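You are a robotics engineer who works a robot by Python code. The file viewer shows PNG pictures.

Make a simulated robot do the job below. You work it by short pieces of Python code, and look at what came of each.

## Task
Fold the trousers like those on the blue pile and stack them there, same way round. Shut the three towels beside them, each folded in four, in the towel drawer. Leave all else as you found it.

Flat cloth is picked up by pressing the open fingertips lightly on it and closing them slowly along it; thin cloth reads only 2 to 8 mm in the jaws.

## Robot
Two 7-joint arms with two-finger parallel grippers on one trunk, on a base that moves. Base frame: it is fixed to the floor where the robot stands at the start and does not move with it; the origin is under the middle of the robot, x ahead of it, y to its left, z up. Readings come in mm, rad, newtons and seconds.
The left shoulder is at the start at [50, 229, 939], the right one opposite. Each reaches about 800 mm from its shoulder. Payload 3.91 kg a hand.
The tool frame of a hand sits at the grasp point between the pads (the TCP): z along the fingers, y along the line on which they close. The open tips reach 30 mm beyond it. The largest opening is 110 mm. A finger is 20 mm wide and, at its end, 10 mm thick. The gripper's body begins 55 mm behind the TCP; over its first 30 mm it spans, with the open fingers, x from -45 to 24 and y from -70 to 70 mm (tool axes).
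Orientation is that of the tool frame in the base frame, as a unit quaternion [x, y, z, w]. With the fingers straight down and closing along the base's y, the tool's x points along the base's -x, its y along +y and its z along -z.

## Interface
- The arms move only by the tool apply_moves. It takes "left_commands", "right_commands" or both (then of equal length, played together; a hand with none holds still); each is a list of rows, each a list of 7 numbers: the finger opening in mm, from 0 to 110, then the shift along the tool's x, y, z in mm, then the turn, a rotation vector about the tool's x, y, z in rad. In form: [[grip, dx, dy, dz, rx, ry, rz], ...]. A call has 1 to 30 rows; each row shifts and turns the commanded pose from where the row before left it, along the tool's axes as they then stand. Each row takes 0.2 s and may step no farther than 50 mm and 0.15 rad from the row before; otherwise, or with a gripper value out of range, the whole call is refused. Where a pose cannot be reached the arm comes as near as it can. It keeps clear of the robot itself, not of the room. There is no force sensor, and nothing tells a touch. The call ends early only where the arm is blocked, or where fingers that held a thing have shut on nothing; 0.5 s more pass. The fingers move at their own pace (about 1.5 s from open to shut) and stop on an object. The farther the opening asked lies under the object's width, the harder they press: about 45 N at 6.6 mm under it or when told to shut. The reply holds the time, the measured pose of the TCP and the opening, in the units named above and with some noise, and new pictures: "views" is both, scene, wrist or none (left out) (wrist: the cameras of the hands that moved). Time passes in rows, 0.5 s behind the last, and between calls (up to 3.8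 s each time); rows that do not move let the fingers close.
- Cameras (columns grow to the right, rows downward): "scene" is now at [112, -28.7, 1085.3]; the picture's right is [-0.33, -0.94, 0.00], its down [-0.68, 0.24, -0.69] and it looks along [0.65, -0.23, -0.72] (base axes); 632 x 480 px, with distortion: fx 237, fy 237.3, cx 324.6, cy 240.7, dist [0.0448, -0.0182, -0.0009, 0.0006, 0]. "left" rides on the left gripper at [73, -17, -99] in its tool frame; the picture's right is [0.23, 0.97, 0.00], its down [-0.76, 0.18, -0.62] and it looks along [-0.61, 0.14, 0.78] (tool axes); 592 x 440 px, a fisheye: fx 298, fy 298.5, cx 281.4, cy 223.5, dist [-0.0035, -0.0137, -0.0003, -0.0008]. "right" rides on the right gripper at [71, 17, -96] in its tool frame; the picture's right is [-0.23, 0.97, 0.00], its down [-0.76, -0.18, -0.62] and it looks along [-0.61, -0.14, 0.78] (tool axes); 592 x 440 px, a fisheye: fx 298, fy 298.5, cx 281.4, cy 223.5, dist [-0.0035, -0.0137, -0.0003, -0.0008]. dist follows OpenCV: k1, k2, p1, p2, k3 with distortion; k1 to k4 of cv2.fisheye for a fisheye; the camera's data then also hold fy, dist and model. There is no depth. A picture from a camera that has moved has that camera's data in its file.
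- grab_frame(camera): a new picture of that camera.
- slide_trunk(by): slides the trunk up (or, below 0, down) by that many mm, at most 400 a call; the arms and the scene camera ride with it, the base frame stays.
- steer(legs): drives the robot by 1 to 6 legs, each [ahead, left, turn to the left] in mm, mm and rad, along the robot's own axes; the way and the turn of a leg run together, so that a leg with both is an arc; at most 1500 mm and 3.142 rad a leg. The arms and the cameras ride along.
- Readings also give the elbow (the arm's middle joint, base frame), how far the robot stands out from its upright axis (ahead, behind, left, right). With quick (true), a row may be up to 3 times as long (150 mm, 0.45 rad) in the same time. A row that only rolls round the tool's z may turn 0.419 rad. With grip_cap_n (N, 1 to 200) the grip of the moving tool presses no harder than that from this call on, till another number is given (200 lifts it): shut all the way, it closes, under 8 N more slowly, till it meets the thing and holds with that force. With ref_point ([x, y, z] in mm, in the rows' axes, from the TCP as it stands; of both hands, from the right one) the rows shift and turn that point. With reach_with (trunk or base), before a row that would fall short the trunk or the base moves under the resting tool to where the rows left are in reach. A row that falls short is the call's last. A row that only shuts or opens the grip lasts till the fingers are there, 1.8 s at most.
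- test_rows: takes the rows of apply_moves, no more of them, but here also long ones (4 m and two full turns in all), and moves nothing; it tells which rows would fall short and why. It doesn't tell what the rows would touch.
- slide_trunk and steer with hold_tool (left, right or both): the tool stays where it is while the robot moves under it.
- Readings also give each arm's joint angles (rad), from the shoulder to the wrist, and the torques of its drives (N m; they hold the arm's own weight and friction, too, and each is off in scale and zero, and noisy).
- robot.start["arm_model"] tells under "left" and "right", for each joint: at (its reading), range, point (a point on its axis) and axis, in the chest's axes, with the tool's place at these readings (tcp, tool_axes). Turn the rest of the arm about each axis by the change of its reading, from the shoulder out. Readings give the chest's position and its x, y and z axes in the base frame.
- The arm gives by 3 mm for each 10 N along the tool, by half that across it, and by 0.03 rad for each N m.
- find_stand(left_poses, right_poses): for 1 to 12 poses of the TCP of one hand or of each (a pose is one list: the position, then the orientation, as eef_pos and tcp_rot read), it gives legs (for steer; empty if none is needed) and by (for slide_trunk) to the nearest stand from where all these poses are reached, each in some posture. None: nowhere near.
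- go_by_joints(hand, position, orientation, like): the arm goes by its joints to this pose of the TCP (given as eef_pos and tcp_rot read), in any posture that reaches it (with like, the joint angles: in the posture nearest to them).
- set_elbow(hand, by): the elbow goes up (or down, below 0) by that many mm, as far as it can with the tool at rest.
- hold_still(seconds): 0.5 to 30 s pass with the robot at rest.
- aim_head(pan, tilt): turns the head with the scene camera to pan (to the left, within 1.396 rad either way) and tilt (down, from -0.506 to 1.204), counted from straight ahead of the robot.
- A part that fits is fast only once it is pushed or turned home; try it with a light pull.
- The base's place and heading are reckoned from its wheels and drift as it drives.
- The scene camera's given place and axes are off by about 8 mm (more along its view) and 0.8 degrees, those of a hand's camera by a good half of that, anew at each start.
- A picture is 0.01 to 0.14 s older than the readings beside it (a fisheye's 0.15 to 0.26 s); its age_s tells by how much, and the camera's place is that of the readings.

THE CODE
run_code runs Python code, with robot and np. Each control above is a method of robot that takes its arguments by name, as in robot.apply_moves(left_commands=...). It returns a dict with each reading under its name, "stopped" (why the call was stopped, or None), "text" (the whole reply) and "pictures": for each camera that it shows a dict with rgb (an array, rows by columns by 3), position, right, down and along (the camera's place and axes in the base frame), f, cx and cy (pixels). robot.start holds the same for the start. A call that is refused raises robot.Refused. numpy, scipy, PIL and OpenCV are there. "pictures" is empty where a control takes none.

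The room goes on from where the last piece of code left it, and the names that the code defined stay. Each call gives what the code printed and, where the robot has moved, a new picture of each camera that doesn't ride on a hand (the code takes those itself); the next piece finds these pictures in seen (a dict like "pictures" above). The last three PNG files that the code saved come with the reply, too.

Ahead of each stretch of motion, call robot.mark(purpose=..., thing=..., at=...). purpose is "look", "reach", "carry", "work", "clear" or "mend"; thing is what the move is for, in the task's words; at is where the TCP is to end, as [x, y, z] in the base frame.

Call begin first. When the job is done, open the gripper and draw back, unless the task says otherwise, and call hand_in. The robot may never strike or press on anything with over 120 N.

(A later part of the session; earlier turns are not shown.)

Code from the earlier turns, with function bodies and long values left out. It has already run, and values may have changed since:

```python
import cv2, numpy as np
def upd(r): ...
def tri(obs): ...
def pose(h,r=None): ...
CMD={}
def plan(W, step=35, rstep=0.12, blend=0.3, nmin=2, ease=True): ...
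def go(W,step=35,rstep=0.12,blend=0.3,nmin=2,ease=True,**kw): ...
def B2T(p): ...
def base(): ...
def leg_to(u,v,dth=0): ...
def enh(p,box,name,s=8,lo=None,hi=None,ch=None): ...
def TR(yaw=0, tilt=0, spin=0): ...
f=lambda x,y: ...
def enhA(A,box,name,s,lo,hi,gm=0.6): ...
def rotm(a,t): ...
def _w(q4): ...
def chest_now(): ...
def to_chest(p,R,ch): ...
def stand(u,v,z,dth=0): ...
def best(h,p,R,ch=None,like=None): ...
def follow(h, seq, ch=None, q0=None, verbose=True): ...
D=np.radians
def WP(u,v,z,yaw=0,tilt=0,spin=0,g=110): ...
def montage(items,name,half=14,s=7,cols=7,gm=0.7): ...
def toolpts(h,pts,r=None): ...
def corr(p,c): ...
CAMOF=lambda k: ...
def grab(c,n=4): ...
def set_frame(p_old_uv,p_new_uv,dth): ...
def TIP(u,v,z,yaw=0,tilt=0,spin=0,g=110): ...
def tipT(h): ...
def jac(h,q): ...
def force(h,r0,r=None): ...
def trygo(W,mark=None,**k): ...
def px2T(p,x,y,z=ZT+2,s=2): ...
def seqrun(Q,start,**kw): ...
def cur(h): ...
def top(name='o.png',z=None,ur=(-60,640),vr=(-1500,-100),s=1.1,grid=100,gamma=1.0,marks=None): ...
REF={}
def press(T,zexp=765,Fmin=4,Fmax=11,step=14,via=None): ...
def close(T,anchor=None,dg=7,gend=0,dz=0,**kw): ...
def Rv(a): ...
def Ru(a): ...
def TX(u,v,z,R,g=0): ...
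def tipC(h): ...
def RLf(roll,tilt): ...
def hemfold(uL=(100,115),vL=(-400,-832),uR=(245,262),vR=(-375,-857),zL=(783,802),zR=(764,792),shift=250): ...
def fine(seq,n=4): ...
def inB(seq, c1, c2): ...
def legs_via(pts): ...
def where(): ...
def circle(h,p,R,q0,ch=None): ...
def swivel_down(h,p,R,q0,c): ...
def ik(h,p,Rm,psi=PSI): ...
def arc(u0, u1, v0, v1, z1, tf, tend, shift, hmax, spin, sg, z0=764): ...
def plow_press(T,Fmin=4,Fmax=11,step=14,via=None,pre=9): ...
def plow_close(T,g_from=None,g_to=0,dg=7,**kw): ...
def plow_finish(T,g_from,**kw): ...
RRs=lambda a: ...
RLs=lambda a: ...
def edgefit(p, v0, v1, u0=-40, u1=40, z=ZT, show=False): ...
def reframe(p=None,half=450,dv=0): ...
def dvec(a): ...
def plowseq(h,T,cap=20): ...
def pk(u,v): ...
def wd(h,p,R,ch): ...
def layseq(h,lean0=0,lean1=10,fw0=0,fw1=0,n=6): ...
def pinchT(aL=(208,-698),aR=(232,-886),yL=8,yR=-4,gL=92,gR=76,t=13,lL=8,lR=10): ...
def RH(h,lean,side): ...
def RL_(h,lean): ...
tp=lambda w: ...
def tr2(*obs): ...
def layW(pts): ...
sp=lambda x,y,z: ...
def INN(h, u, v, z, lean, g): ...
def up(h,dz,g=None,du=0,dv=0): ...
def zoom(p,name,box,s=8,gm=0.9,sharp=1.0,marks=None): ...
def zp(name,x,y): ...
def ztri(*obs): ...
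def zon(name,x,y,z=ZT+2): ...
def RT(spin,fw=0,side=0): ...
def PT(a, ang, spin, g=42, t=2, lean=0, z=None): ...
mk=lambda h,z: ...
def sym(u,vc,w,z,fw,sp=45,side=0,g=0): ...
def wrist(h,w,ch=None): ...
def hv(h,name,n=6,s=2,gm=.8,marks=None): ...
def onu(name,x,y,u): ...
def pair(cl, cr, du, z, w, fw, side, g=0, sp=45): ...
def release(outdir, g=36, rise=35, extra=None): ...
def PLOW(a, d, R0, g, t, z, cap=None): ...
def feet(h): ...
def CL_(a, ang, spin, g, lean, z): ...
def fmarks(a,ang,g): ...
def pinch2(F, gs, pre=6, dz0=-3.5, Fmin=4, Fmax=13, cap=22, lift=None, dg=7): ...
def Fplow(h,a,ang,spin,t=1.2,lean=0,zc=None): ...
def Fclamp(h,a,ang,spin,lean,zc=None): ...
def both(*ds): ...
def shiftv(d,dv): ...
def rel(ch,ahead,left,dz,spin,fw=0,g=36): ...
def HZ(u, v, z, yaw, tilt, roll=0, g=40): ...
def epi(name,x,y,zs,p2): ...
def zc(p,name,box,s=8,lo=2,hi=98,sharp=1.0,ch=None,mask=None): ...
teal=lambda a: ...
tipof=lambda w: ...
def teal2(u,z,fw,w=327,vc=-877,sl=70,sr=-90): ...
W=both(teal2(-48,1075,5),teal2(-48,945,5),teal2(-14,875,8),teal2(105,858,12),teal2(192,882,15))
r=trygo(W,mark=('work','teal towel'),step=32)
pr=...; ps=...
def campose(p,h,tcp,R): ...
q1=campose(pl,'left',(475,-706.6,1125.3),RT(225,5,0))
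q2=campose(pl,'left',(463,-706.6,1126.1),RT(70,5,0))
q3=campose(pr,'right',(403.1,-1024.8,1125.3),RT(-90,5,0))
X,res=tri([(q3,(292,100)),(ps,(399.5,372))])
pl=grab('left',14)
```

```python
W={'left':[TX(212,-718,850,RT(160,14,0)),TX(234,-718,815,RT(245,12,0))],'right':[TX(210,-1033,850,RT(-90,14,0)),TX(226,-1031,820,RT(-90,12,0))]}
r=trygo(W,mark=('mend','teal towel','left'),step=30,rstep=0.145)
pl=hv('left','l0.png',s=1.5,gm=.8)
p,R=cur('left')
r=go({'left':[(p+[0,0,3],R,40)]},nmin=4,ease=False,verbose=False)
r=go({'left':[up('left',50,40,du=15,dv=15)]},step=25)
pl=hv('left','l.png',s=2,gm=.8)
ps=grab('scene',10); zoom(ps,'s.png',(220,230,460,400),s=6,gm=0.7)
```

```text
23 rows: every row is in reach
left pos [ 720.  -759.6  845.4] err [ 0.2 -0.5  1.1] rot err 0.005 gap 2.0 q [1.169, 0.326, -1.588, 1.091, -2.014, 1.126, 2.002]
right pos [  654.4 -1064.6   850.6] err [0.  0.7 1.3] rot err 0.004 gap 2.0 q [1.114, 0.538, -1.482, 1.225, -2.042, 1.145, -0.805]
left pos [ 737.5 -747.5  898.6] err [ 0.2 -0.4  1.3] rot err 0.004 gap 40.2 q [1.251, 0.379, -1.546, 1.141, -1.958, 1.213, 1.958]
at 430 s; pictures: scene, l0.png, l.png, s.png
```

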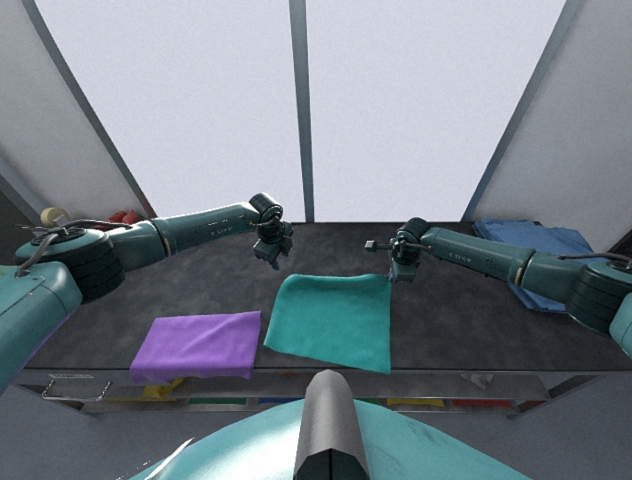

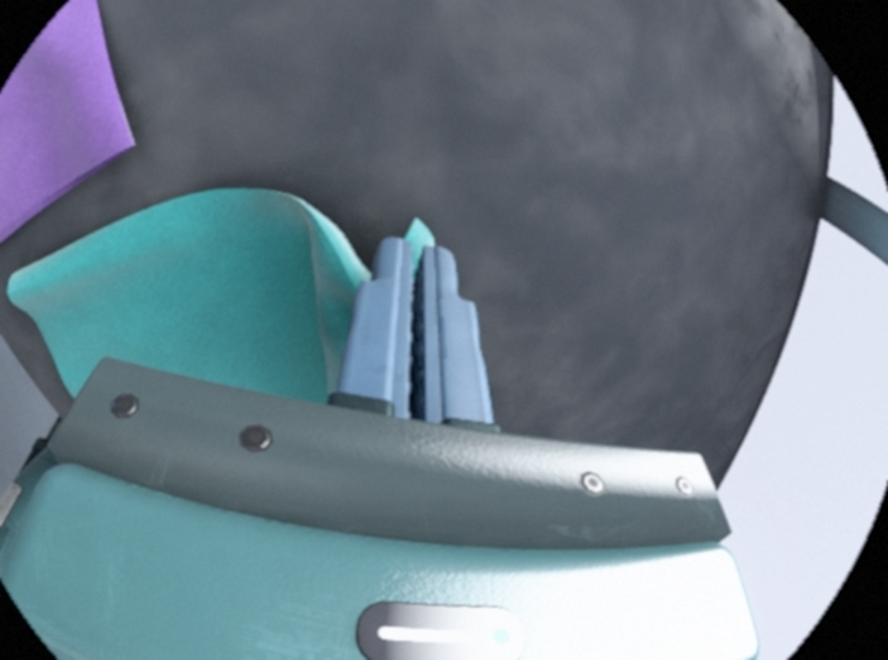

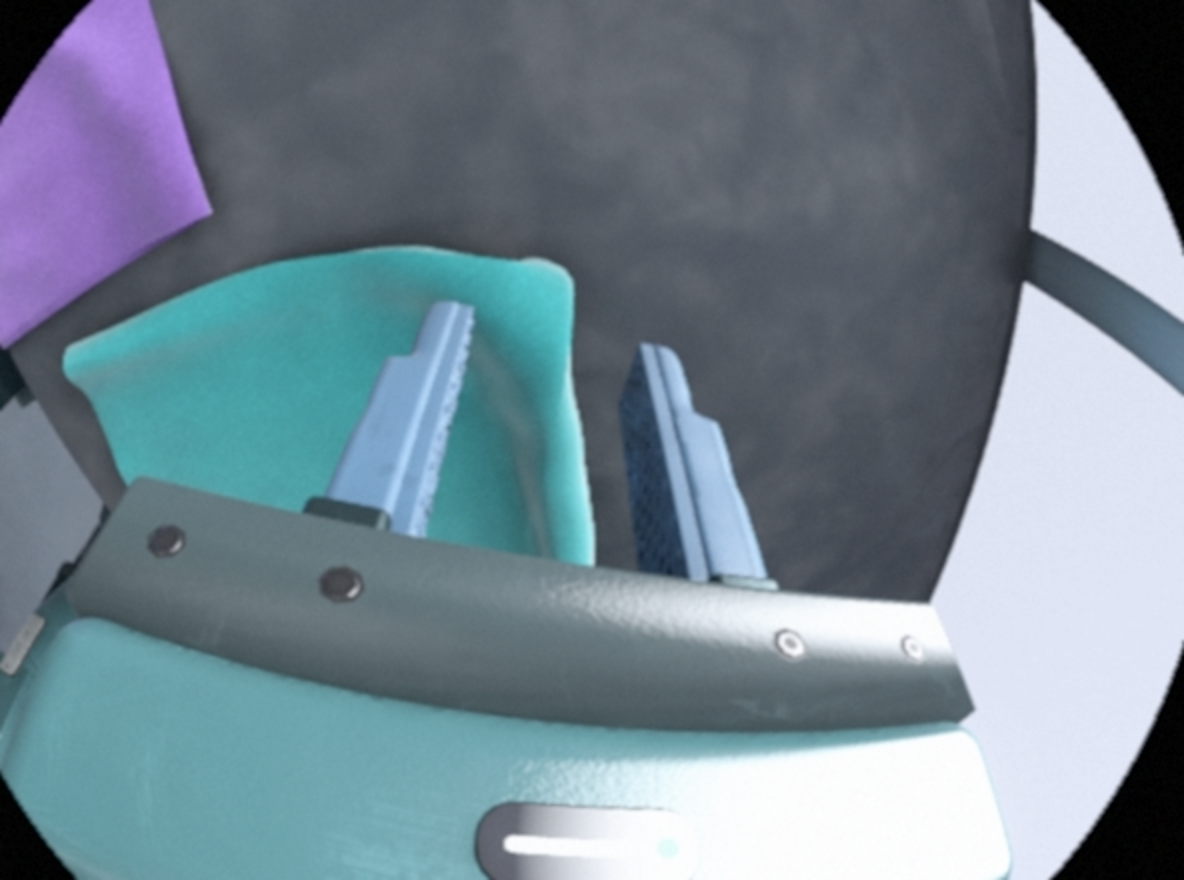

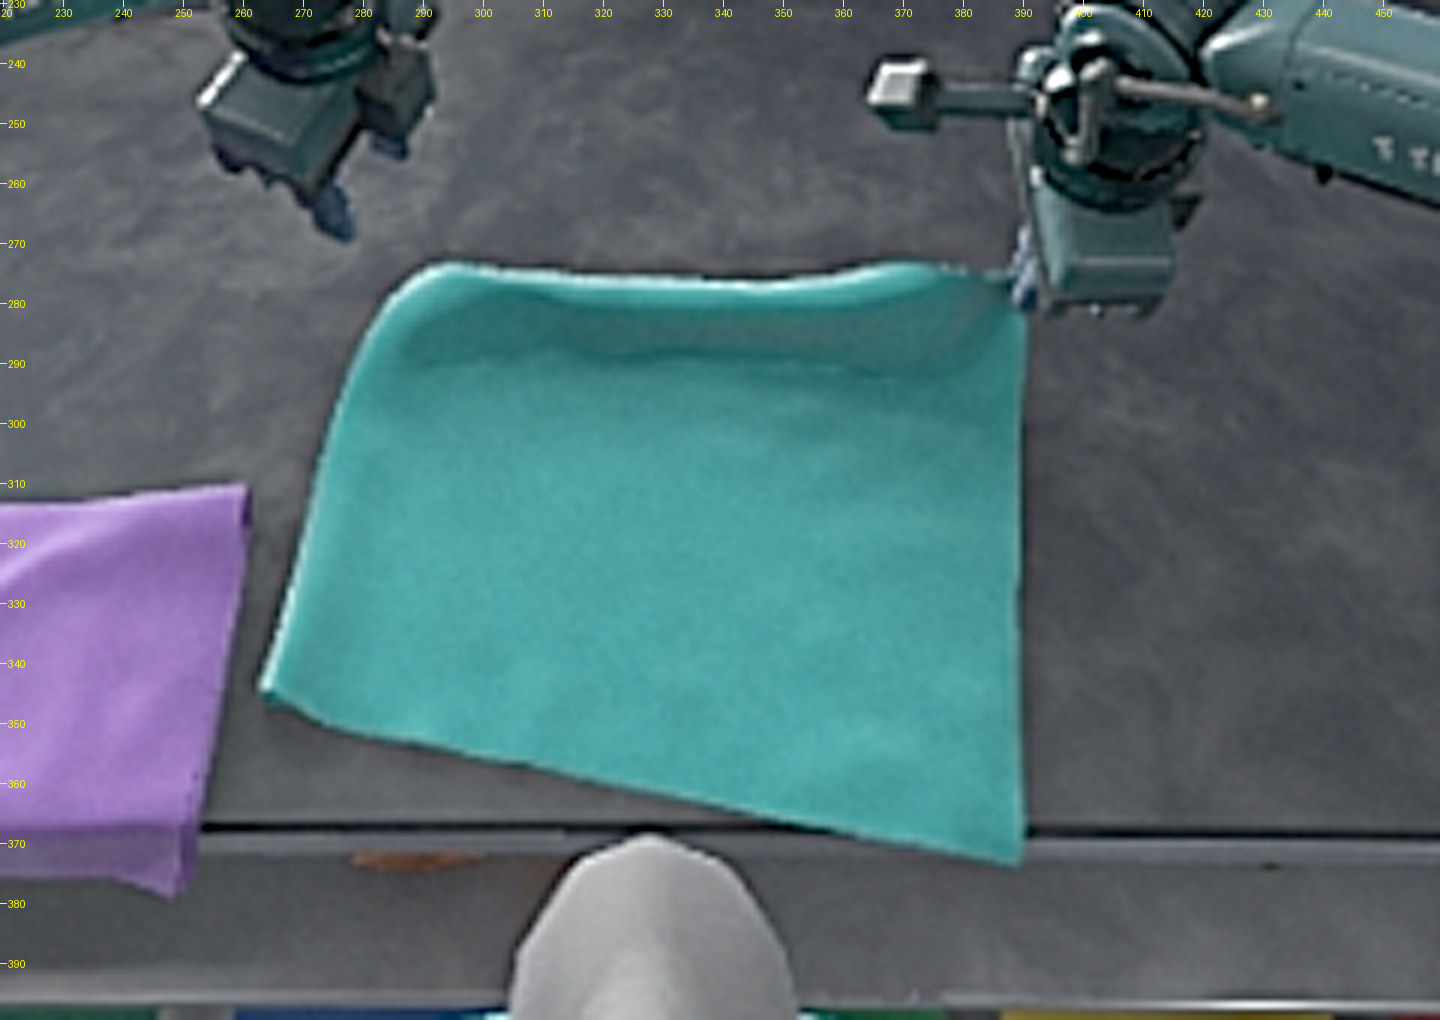

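```python
pl=grab('left',16); zc(pl,'l.png',(15,100,330,300),s=4.5,mask=teal,sharp=1.5,lo=1,hi=99)
pr=hv('right','r.png',s=2,gm=.8,n=10)
ps=grab('scene',20); zc(ps,'s.png',(250,260,340,365),s=11,mask=teal,sharp=1.2)
```

```text
at 430 s; pictures: l.png, r.png, s.png
```

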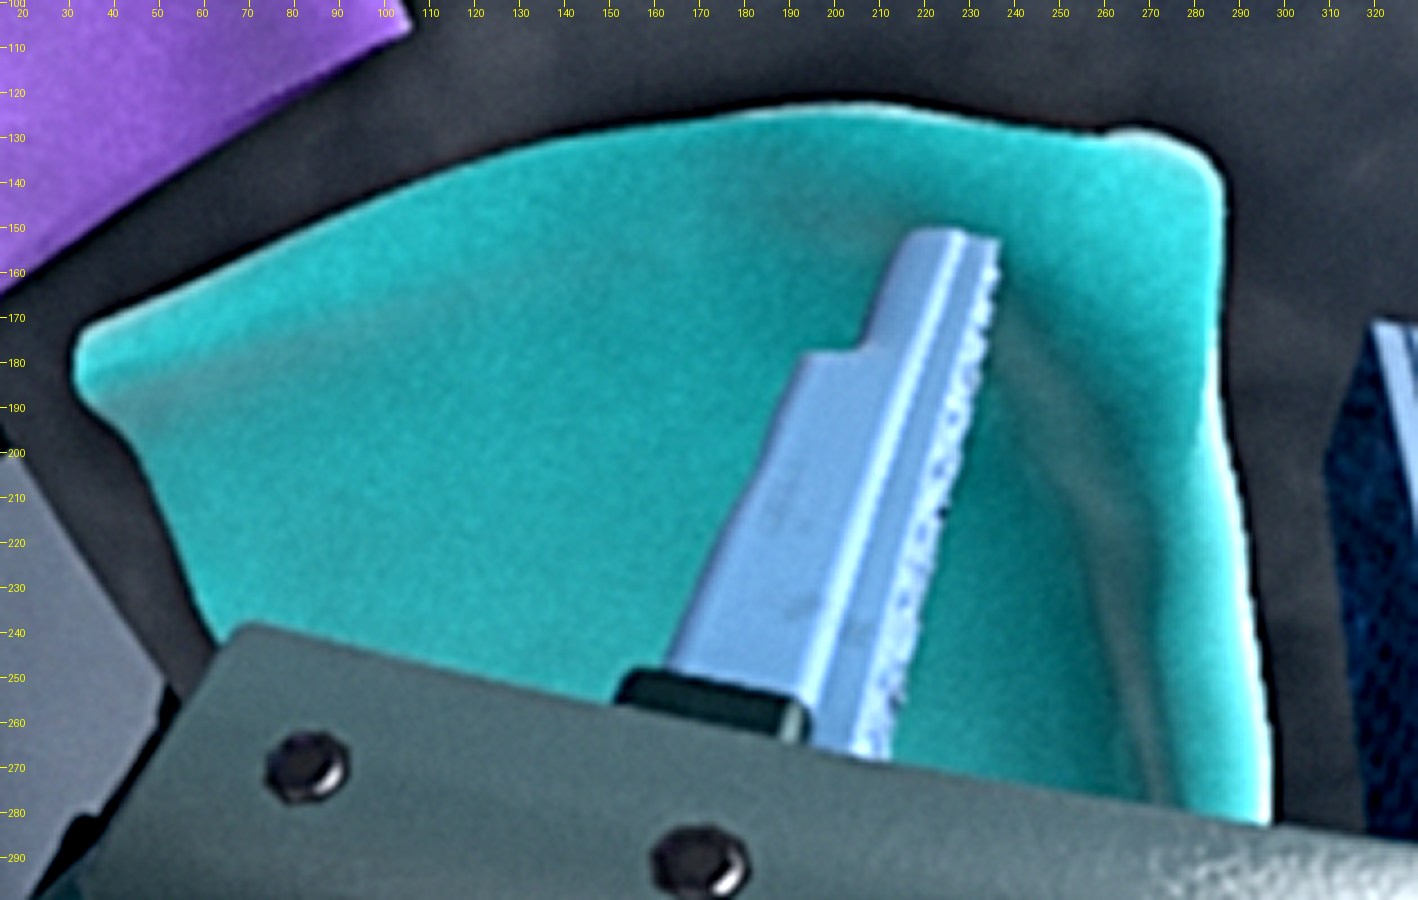

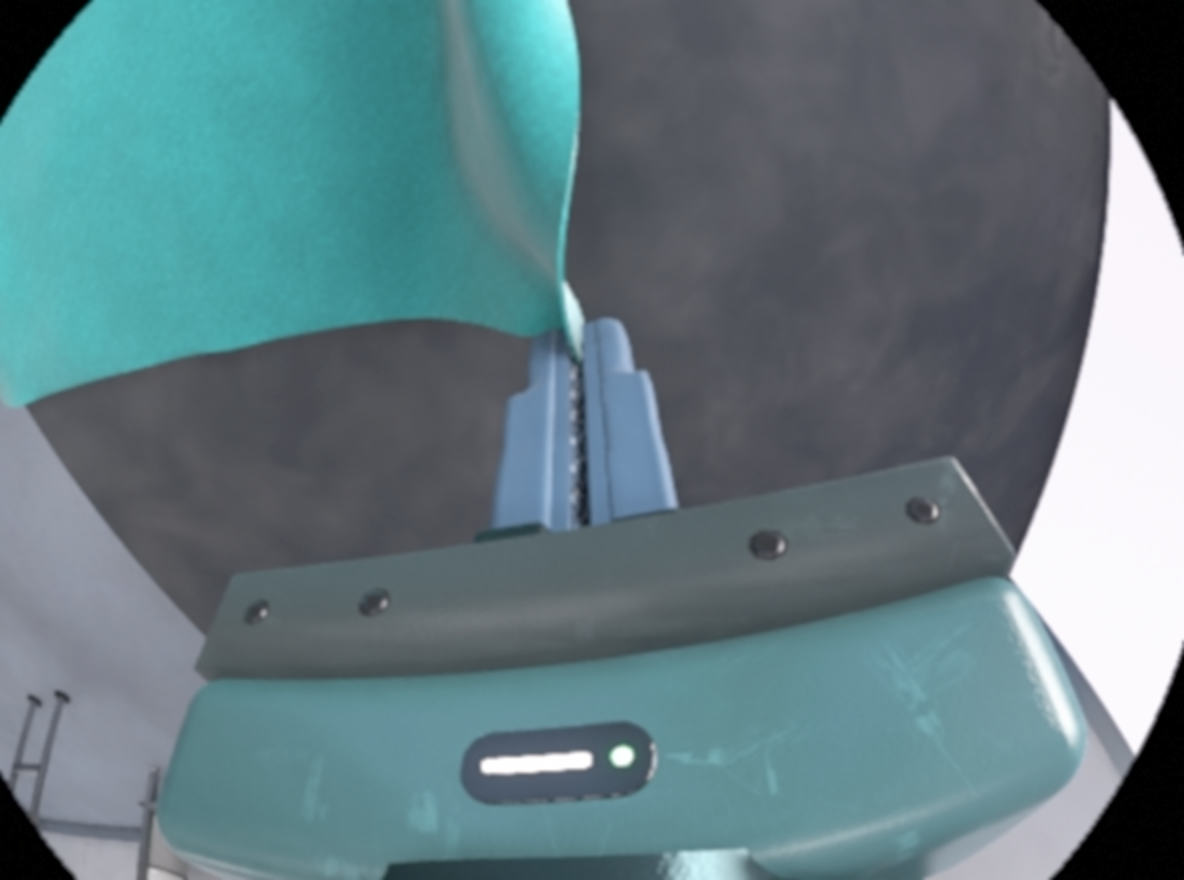

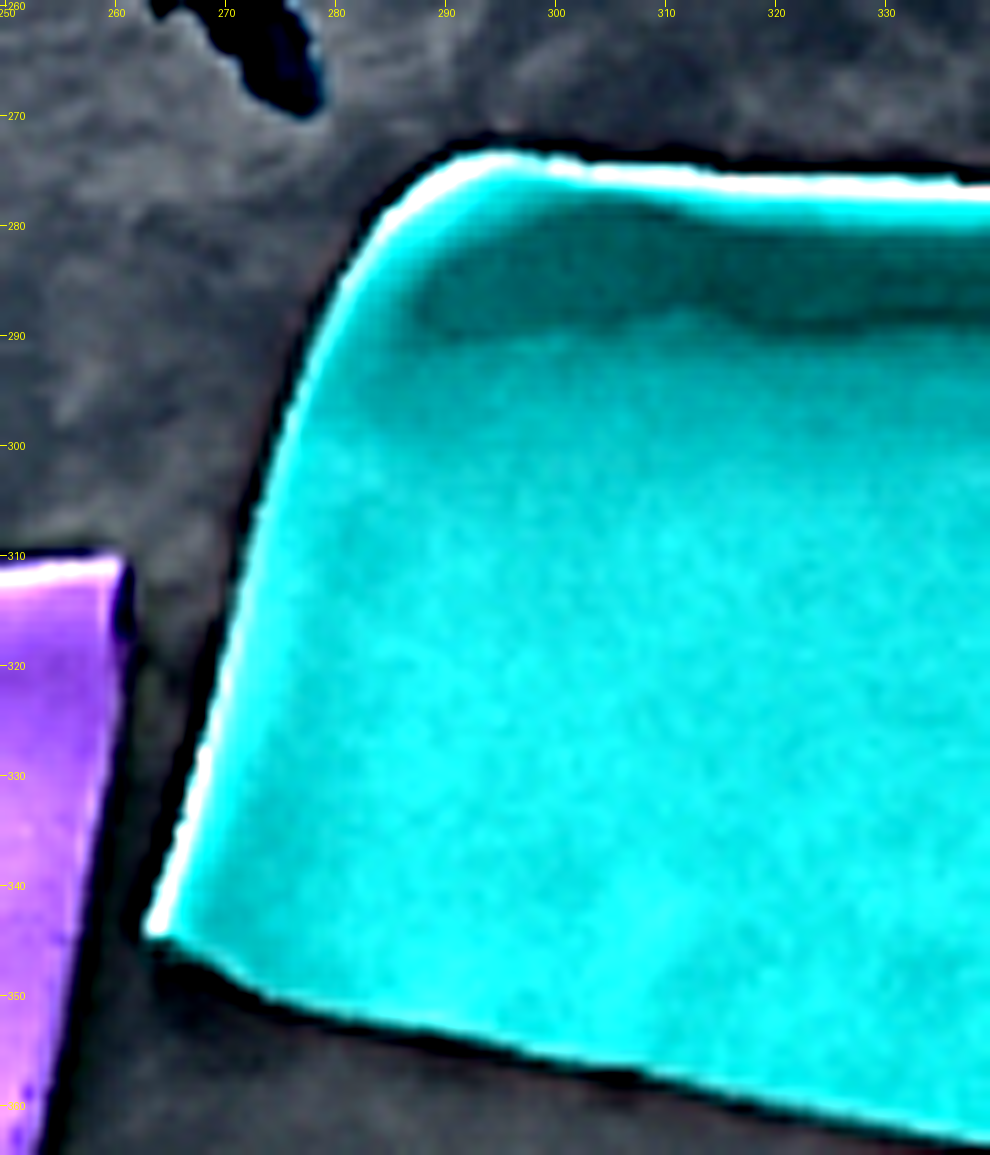

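```python
pr=grab('right',12); ps=grab('scene',16)
zoom(ps,'s.png',(360,340,410,385),s=16,gm=0.7); zoom(pr,'r.png',(0,150,70,230),s=10,gm=0.7)
print('ridge',ztri(('l.png',1190,155),('s.png',(292.5-360)*16,(273.5-340)*16)))
for (bu,bv,hd,cz) in [(-352,-837,0,1243),(-352,-837,-20,1243),(-380,-930,0,1243),(-400,-1000,0,1243),(-370,-900,-15,1243)]:
    ch=stand(bu,bv,cz,D(hd)); print((bu,bv,hd))
    for (ang,spin,lean) in [(195,105,30),(216,126,20),(216,126,0)]:
        w=CL_((0,-979),ang,spin,30,lean,763); print('   L',(ang,lean),best('left',w[0],w[1],ch)[:100])
    w=TX(200,-1028,850,RT(-90,15,0)); print('   R',best('right',w[0],w[1],ch)[:100])
```

```text
ridge (array([ 273.6, -719.2,  780.4]), [[6.4, 5.0], [-1.5, 1.4]])
(-352, -837, 0)
   L (195, 30) d 533 | 
   L (216, 20) d 556 | 
   L (216, 0) d 544 | 
   R d 482 | m 0.84 q [ 1.26  0.63 -1.68  1.46 -2.03  1.1  -0.61] el [ 298. -396.  -83.] | m -1.00 q [ 1.
(-352, -837, -20)
   L (195, 30) d 488 | m 0.33 q [ 0.99 -0.07 -1.98  1.42 -2.5   1.57  0.84] el [ 304.  190. -175.] | m -1.00 q [ 0.
   L (216, 20) d 505 | m 0.37 q [ 0.85 -0.03 -1.66  1.33 -2.49  1.63  0.88] el [ 282.  200. -205.] | m -1.00 q [ 0.
   L (216, 0) d 485 | m 0.56 q [ 0.89  0.15 -1.57  1.44 -2.23  1.39  0.75] el [ 290.  257. -195.] | m -1.00 q [ 0.
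   R d 558 | m 0.48 q [ 1.21  0.07 -1.57  0.97 -2.01  1.13 -0.94] el [ 341. -232. -109.] | m -1.00 q [ 1.
(-380, -930, 0)
   L (195, 30) d 478 | m 0.30 q [ 1.04 -0.09 -2.06  1.48 -2.56  1.43  0.64] el [ 310.  184. -163.] | m -1.00 q [ 0.
   L (216, 20) d 503 | m 0.33 q [ 0.89 -0.07 -1.74  1.34 -2.51  1.54  0.65] el [ 286.  187. -197.] | m -1.00 q [ 0.
   L (216, 0) d 501 | m 0.46 q [ 0.87  0.05 -1.56  1.35 -2.25  1.41  0.41] el [ 288.  226. -199.] | m -1.00 q [ 0.
   R d 523 | m 0.75 q [ 1.22  0.35 -1.6   1.22 -2.06  1.17 -0.59] el [ 330. -315. -103.] | m -1.00 q [ 1.
(-400, -1000, 0)
   L (195, 30) d 446 | m 0.33 q [ 1.19  0.06 -2.2   1.64 -2.53  1.32  0.73] el [ 334.  231. -127.] | m -1.00 q [-0.
   L (216, 20) d 472 | m 0.50 q [ 1.09  0.1  -1.95  1.51 -2.34  1.39  0.75] el [ 322.  241. -150.] | m -1.00 q [ 0.
   L (216, 0) d 478 | m 0.65 q [ 0.96  0.25 -1.62  1.48 -2.16  1.33  0.37] el [ 299.  287. -177.] | m -1.00 q [ 0.
   R d 562 | m 0.50 q [ 1.22  0.1  -1.58  0.94 -2.05  1.17 -0.63] el [ 342. -239. -106.] | m -1.00 q [ 1.
(-370, -900, -15)
   L (195, 30) d 459 | m 0.40 q [ 1.12 -0.   -2.13  1.57 -2.45  1.47  0.91] el [ 324.  212. -145.] | m -1.00 q [-0.
   L (216, 20) d 479 | m 0.47 q [ 1.    0.07 -1.85  1.47 -2.35  1.52  0.94] el [ 309.  231. -172.] | m -1.00 q [ 0.
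   L (216, 0) d 467 | m 0.66 q [ 0.94  0.26 -1.64  1.54 -2.19  1.35  0.69] el [ 295.  289. -182.] | m -1.00 q [ 0.
   R d 564 | m 0.42 q [ 1.2   0.02 -1.55  0.92 -2.05  1.16 -0.84] el [ 340. -214. -112.] | m -1.00 q [ 1.
at 430 s; pictures: s.png, r.png
```

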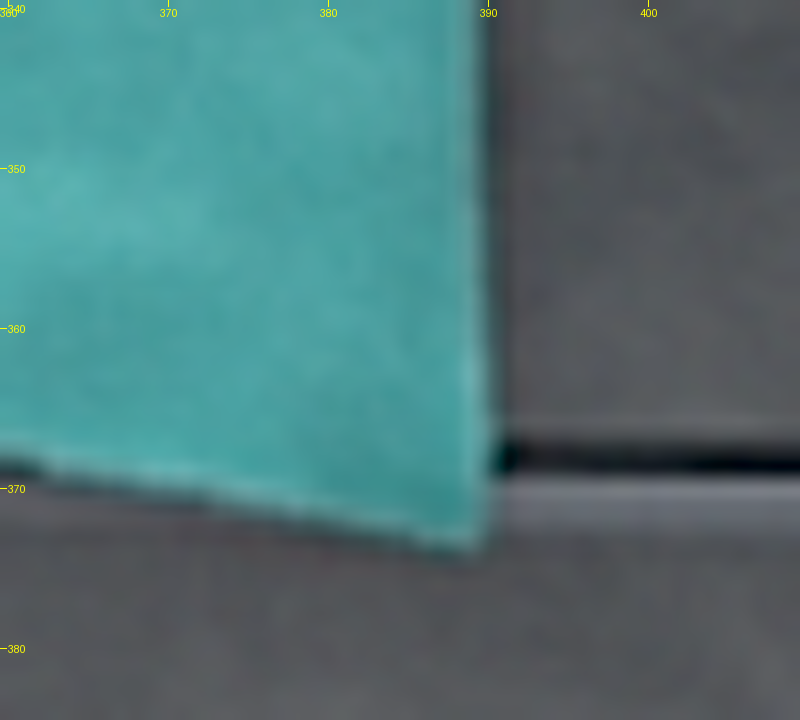

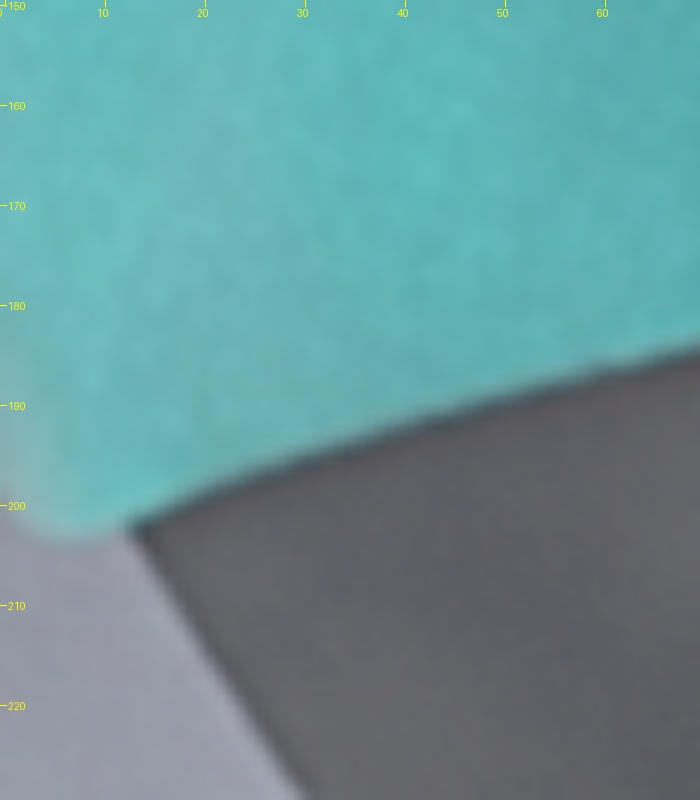

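```python
FD=lambda g,dz,lean=26,a=(2,-978):CL_(a,205,115,g,lean,763.2+dz)
robot.mark(purpose='mend',thing='teal towel',at=[float(x) for x in FD(32,0)[0]])
r=upd(robot.steer(legs=legs_via([(-382,-940,0)]),hold_tool='right')); print(r['stopped'],where(),r['right_finger_gap'])
for h in ('left','right'): CMD[h]=pose(h)
ps=reframe(); print(tipC('right'),tipC('left'))
W={'left':[TX(90,-880,860,RT(170,0,0),36),FD(34,40)]}
r=trygo(W,step=35,rstep=0.14)
pl=hv('left','l.png',s=2,gm=.8,marks=fmarks((2,-978),205,30))
ps=grab('scene',10); zoom(ps,'s.png',(200,230,440,400),s=5,gm=0.7)
```

```text
None [-3.802e+02 -9.339e+02 -3.000e-01  1.243e+03] 2.0
edge u -0.5 at v -1036 slope 0.0011 (78 of 113)
base [-3.798e+02 -9.343e+02 -3.000e-01  1.243e+03]
[  225.  -1028.9   820.8] [ 218.6 -807.5  868.9]
18 rows: every row is in reach
left pos [ 421.9 -979.4  822.1] err [-0.2  0.7 -0.6] rot err 0.006 gap 33.9 q [1.234, -0.129, -2.096, 1.545, -2.274, 1.433, 0.827]
at 437 s; pictures: scene, l.png, s.png
```

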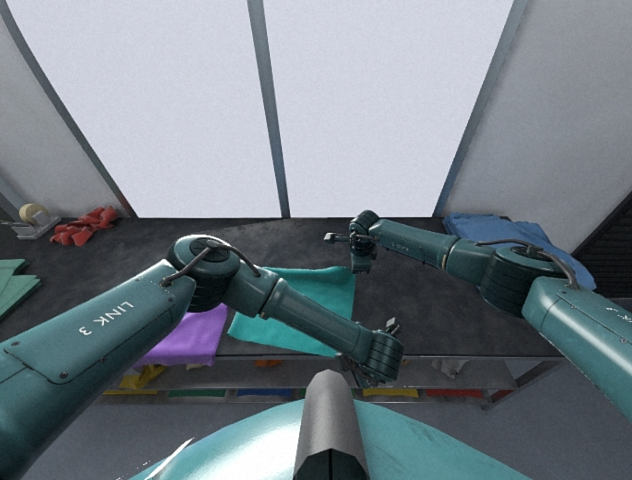

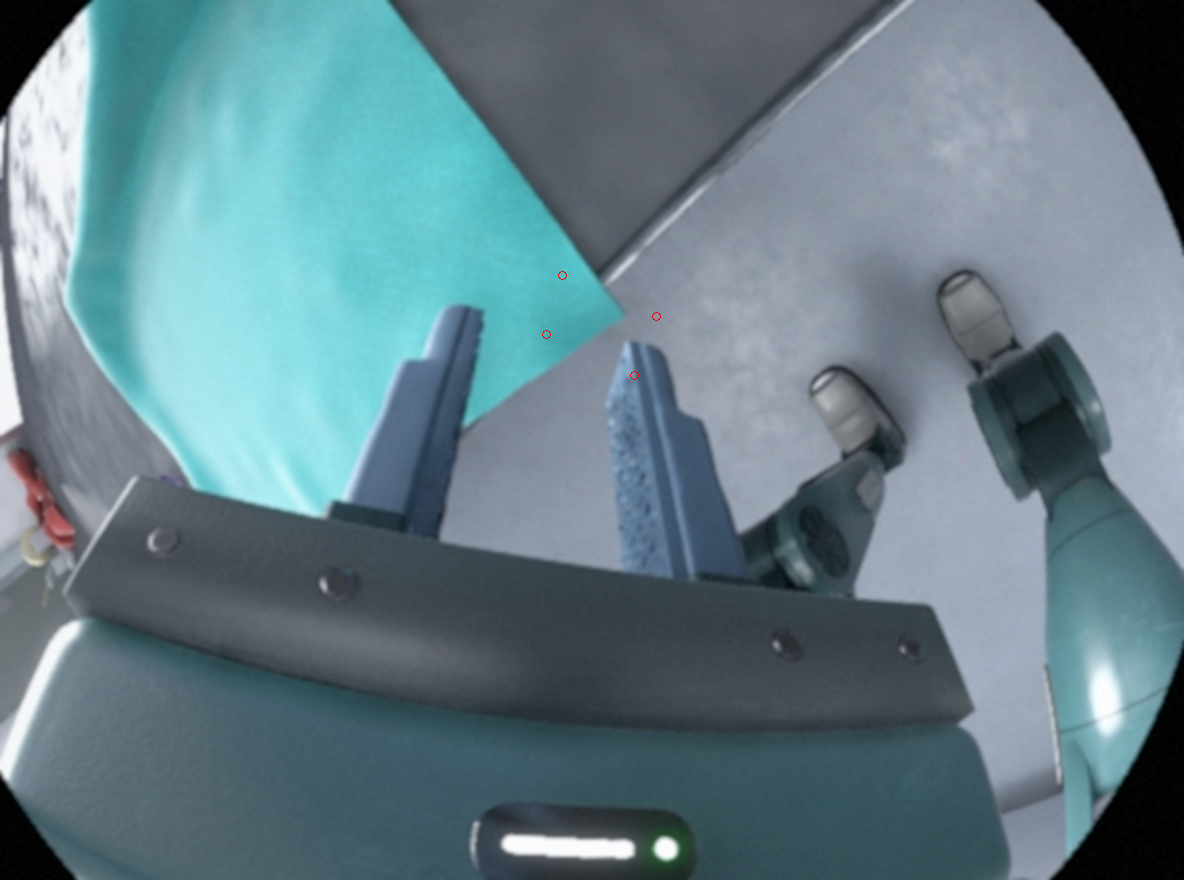

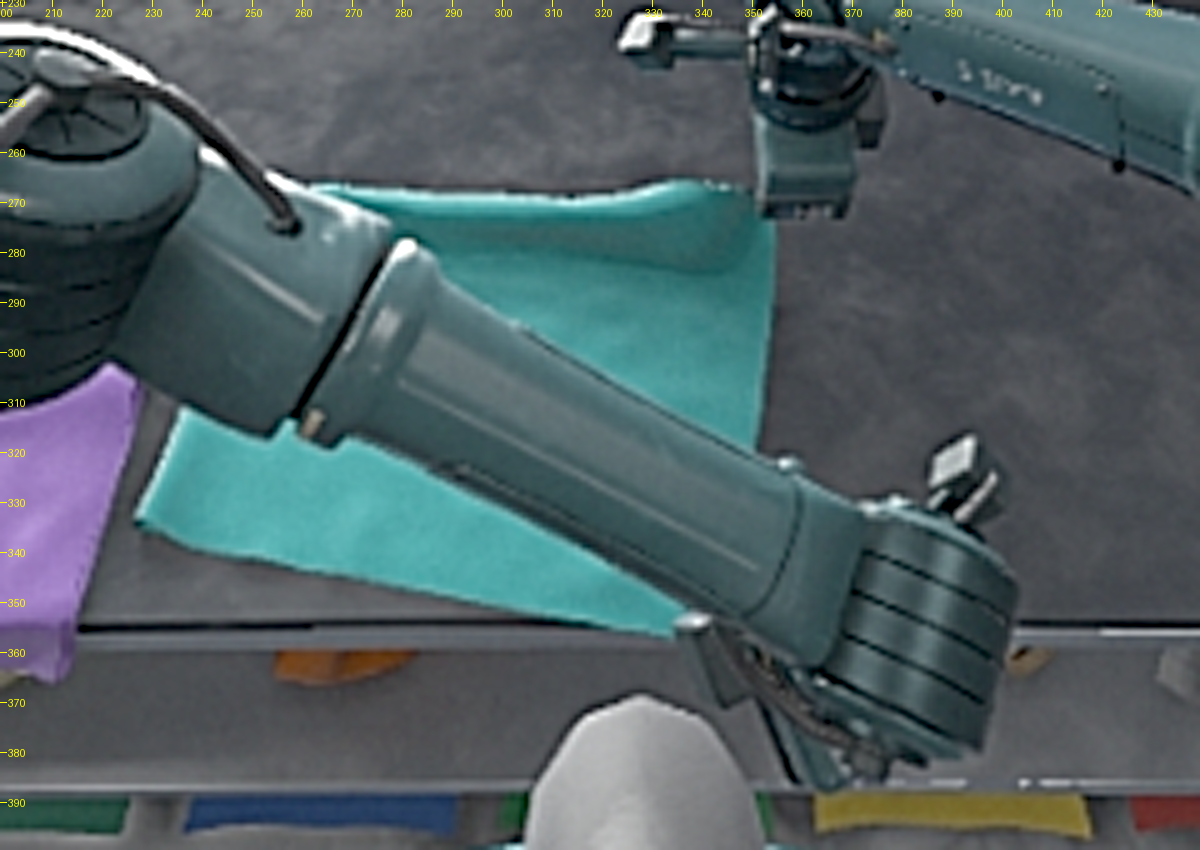

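```python
print('tip',zon('l.png',625,317,759),zon('l.png',625,317,762),'edge',zon('l.png',598,272,762),zon('l.png',720,160,762),zon('l.png',890,0,762),'sides',zon('l.png',500,140,763),zon('l.png',470,425,763))
```

```text
tip [ -14.9 -990.2  759. ] [ -15.  -991.7  762. ] edge [-4.000e-01 -9.954e+02  7.620e+02] [   -2.5 -1043.2   762. ] [   -1.8 -1106.7   762. ] sides [   47.5 -1004.    763. ] [  -4.  -918.4  763. ]
at 437 s; pictures: none, as the robot has not moved
```

```python
A=(1,-981)
r0=go({'left':[FD(32,5,26,A)]},step=18,verbose=False)
r=go({'left':[FD(32,-2.5,26,A)]},nmin=2,ease=False,verbose=False); f=force('left',r0); print(f,np.round(pose('left')[0]-CMD['left'][0],1))
dz=-2.5
if f[2]<2:
    dz=-4.5; r=go({'left':[FD(32,dz,26,A)]},nmin=1,ease=False,verbose=False); f=force('left',r0); print(f,np.round(pose('left')[0]-CMD['left'][0],1))
seq=[FD(25,dz,26,A),FD(19,dz,26,A),FD(13.5,dz,26,A),FD(13.5,dz,20,A),FD(13.5,dz,12,A),FD(13.5,dz,4,A),FD(9,dz,3,A),FD(4.5,dz,3,A),FD(0,dz+1,3,A),FD(0,dz+2,3,A)]
r=seqrun({'left':seq},{'left':cur('left')})
print(tipC('left'),r['left_finger_gap'],force('left',r0))
pl=hv('left','l.png',s=2,gm=.8)
```

```text
[1.2 1.2 7.3] [1.2 0.4 2.2]
[-7.000e-01 -9.822e+02  7.633e+02] 1.6 [-0.1 -0.4 -2.2]
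at 442 s; pictures: scene, l.png
```

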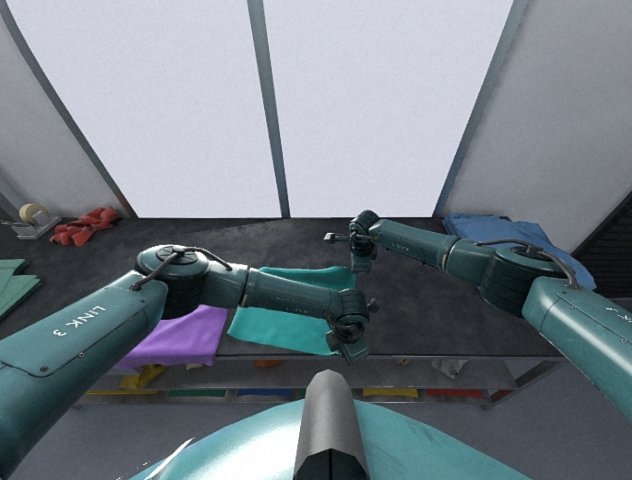

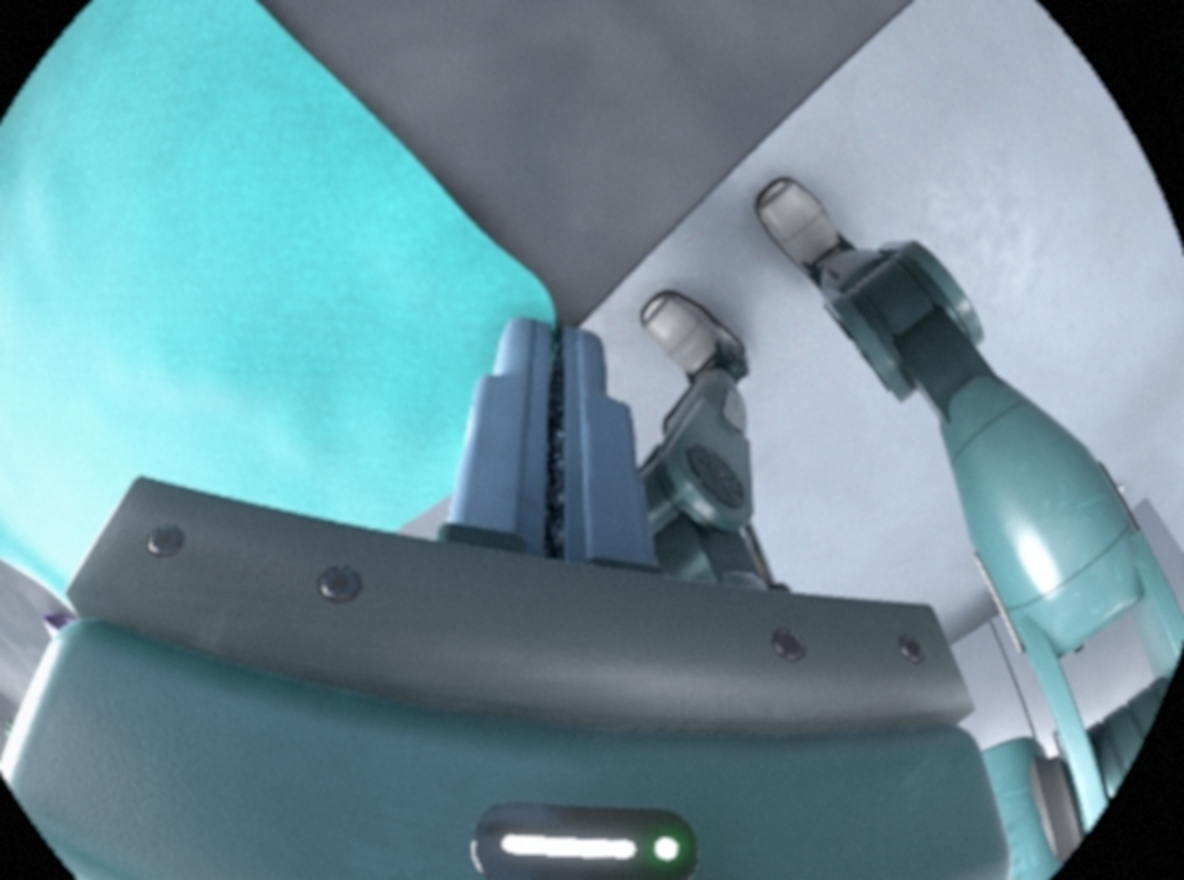

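```python
W={'left':[TX(5,-970,830,RT(112,0,0)),TX(15,-925,920,RT(103,0,0)),TX(35,-825,1050,RT(85,3,0)),TX(-20,-728,1165,RT(70,8,0))],
   'right':[TX(228,-1025,860,RT(-95,12,0)),TX(228,-1015,930,RT(-112,12,0)),TX(175,-1010,1055,RT(-155,10,0)),TX(-20,-982,1165,RT(-212,8,0))]}
Q=plan(W,step=38,rstep=0.13); print([int(np.linalg.norm(tipof(a)-tipof(b))) for a,b in zip(Q['left'],Q['right'])])
r=trygo(W,mark=('work','teal towel','left'),step=38,rstep=0.13)
print(tipC('left'),tipC('right'))
ps=grab('scene',10); zoom(ps,'s.png',(160,190,440,390),s=5,gm=0.7)
pl=hv('left','l.png',s=1.5,gm=1.0); pr=hv('right','r.png',s=1.5,gm=1.0)
```

```text
[235, 232, 230, 230, 230, 227, 225, 224, 224, 226, 227, 227, 227, 228, 229, 232, 236, 242, 250, 253]
20 rows: every row is in reach
left pos [ 469.1 -722.5 1194.5] err [-1.1  0.  -0.2] rot err 0.010 gap 1.6 q [1.953, 1.014, -1.471, 2.211, -1.288, 1.726, -0.688]
right pos [ 422.4 -970.3 1196. ] err [-0.8  1.8  1.3] rot err 0.006 gap 2.0 q [1.84, 0.424, -1.363, 2.004, -1.351, 1.754, 2.161]
[ -20.8 -728.4 1164.8] [ -21.1 -980.3 1166.3]
at 448 s; pictures: scene, s.png, l.png, r.png
```

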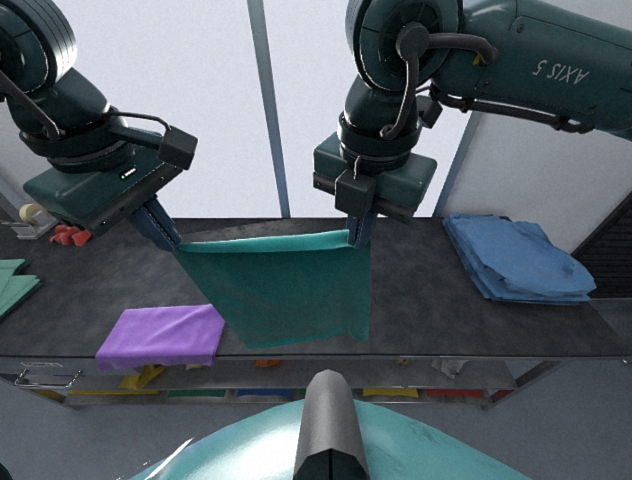

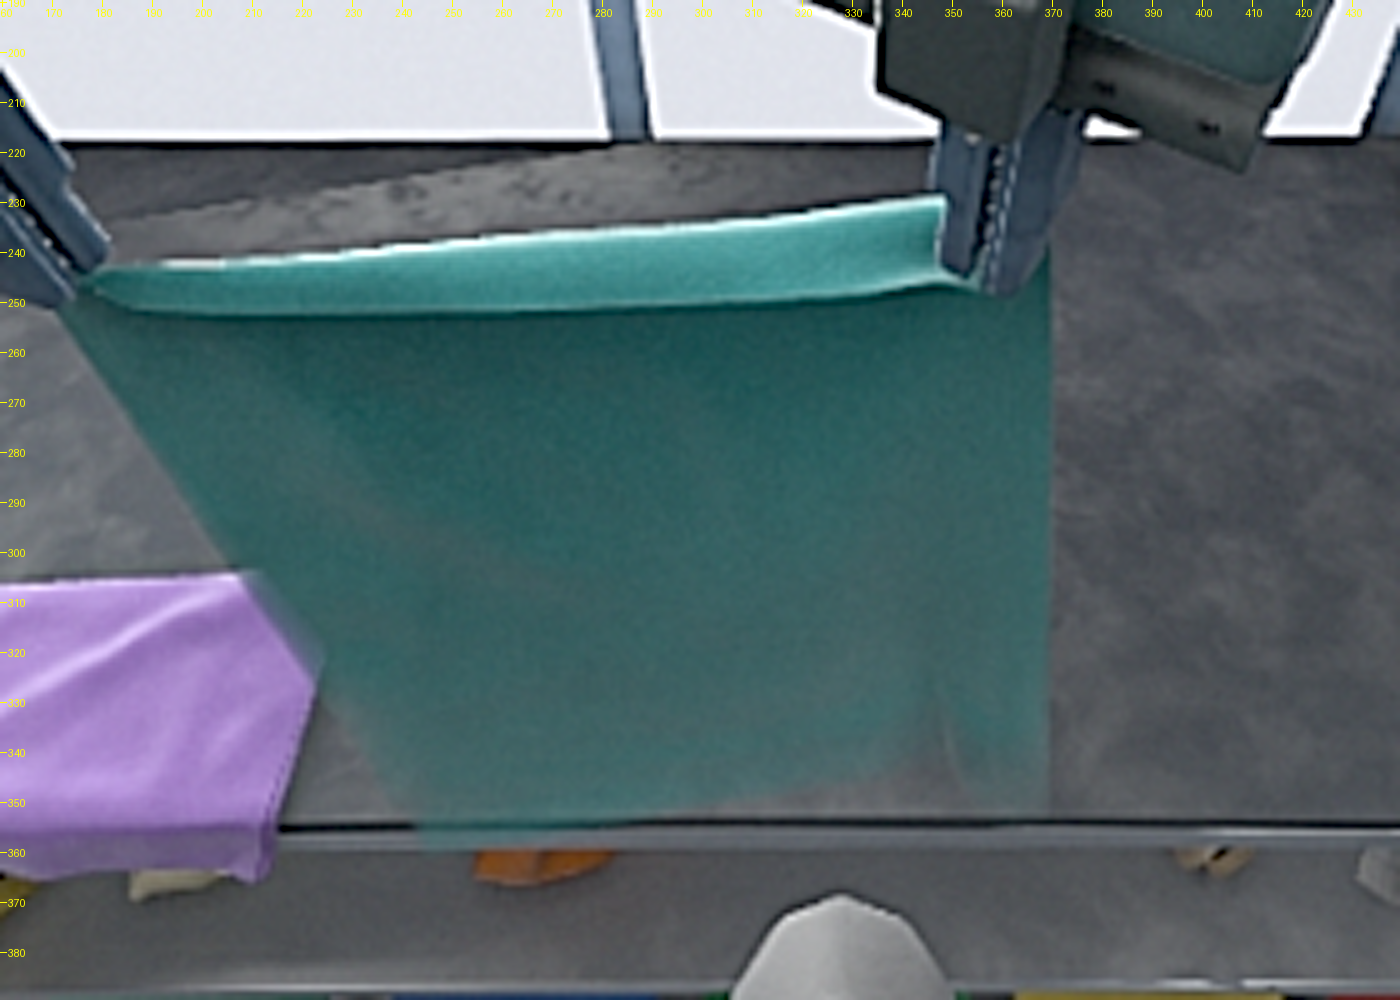

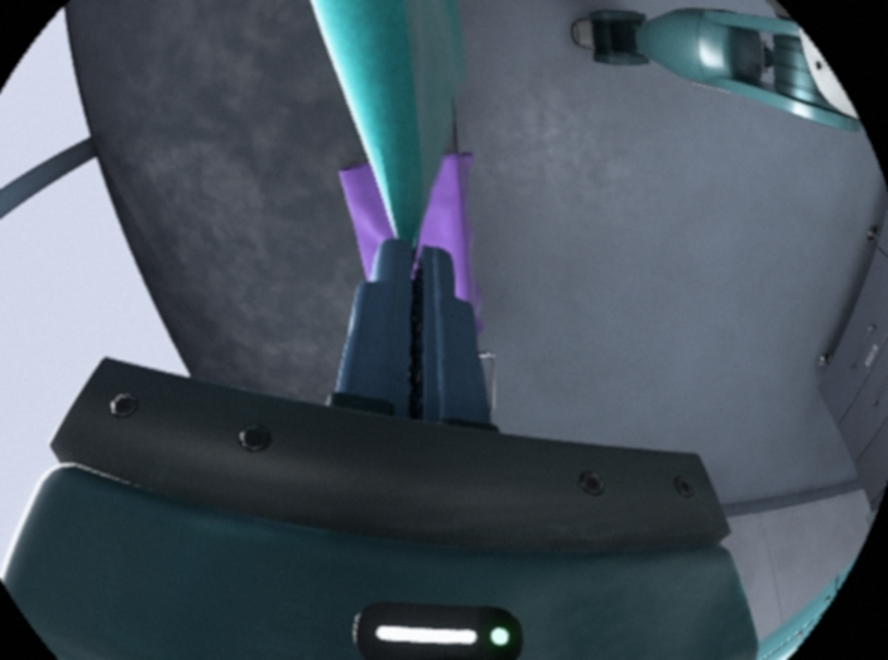

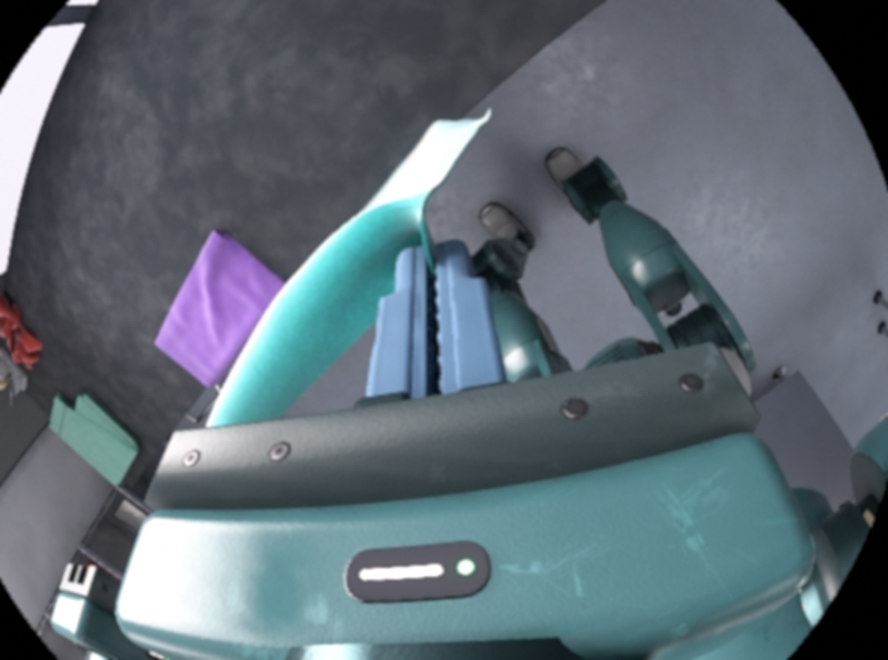

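```python
ps=grab('scene',10); zoom(ps,'s.png',(160,190,440,390),s=5,gm=0.7)
pl=hv('left','l.png',s=2,gm=1.0); pr=hv('right','r.png',s=2,gm=1.0)
```

```text
at 450 s; pictures: s.png, l.png, r.png
```

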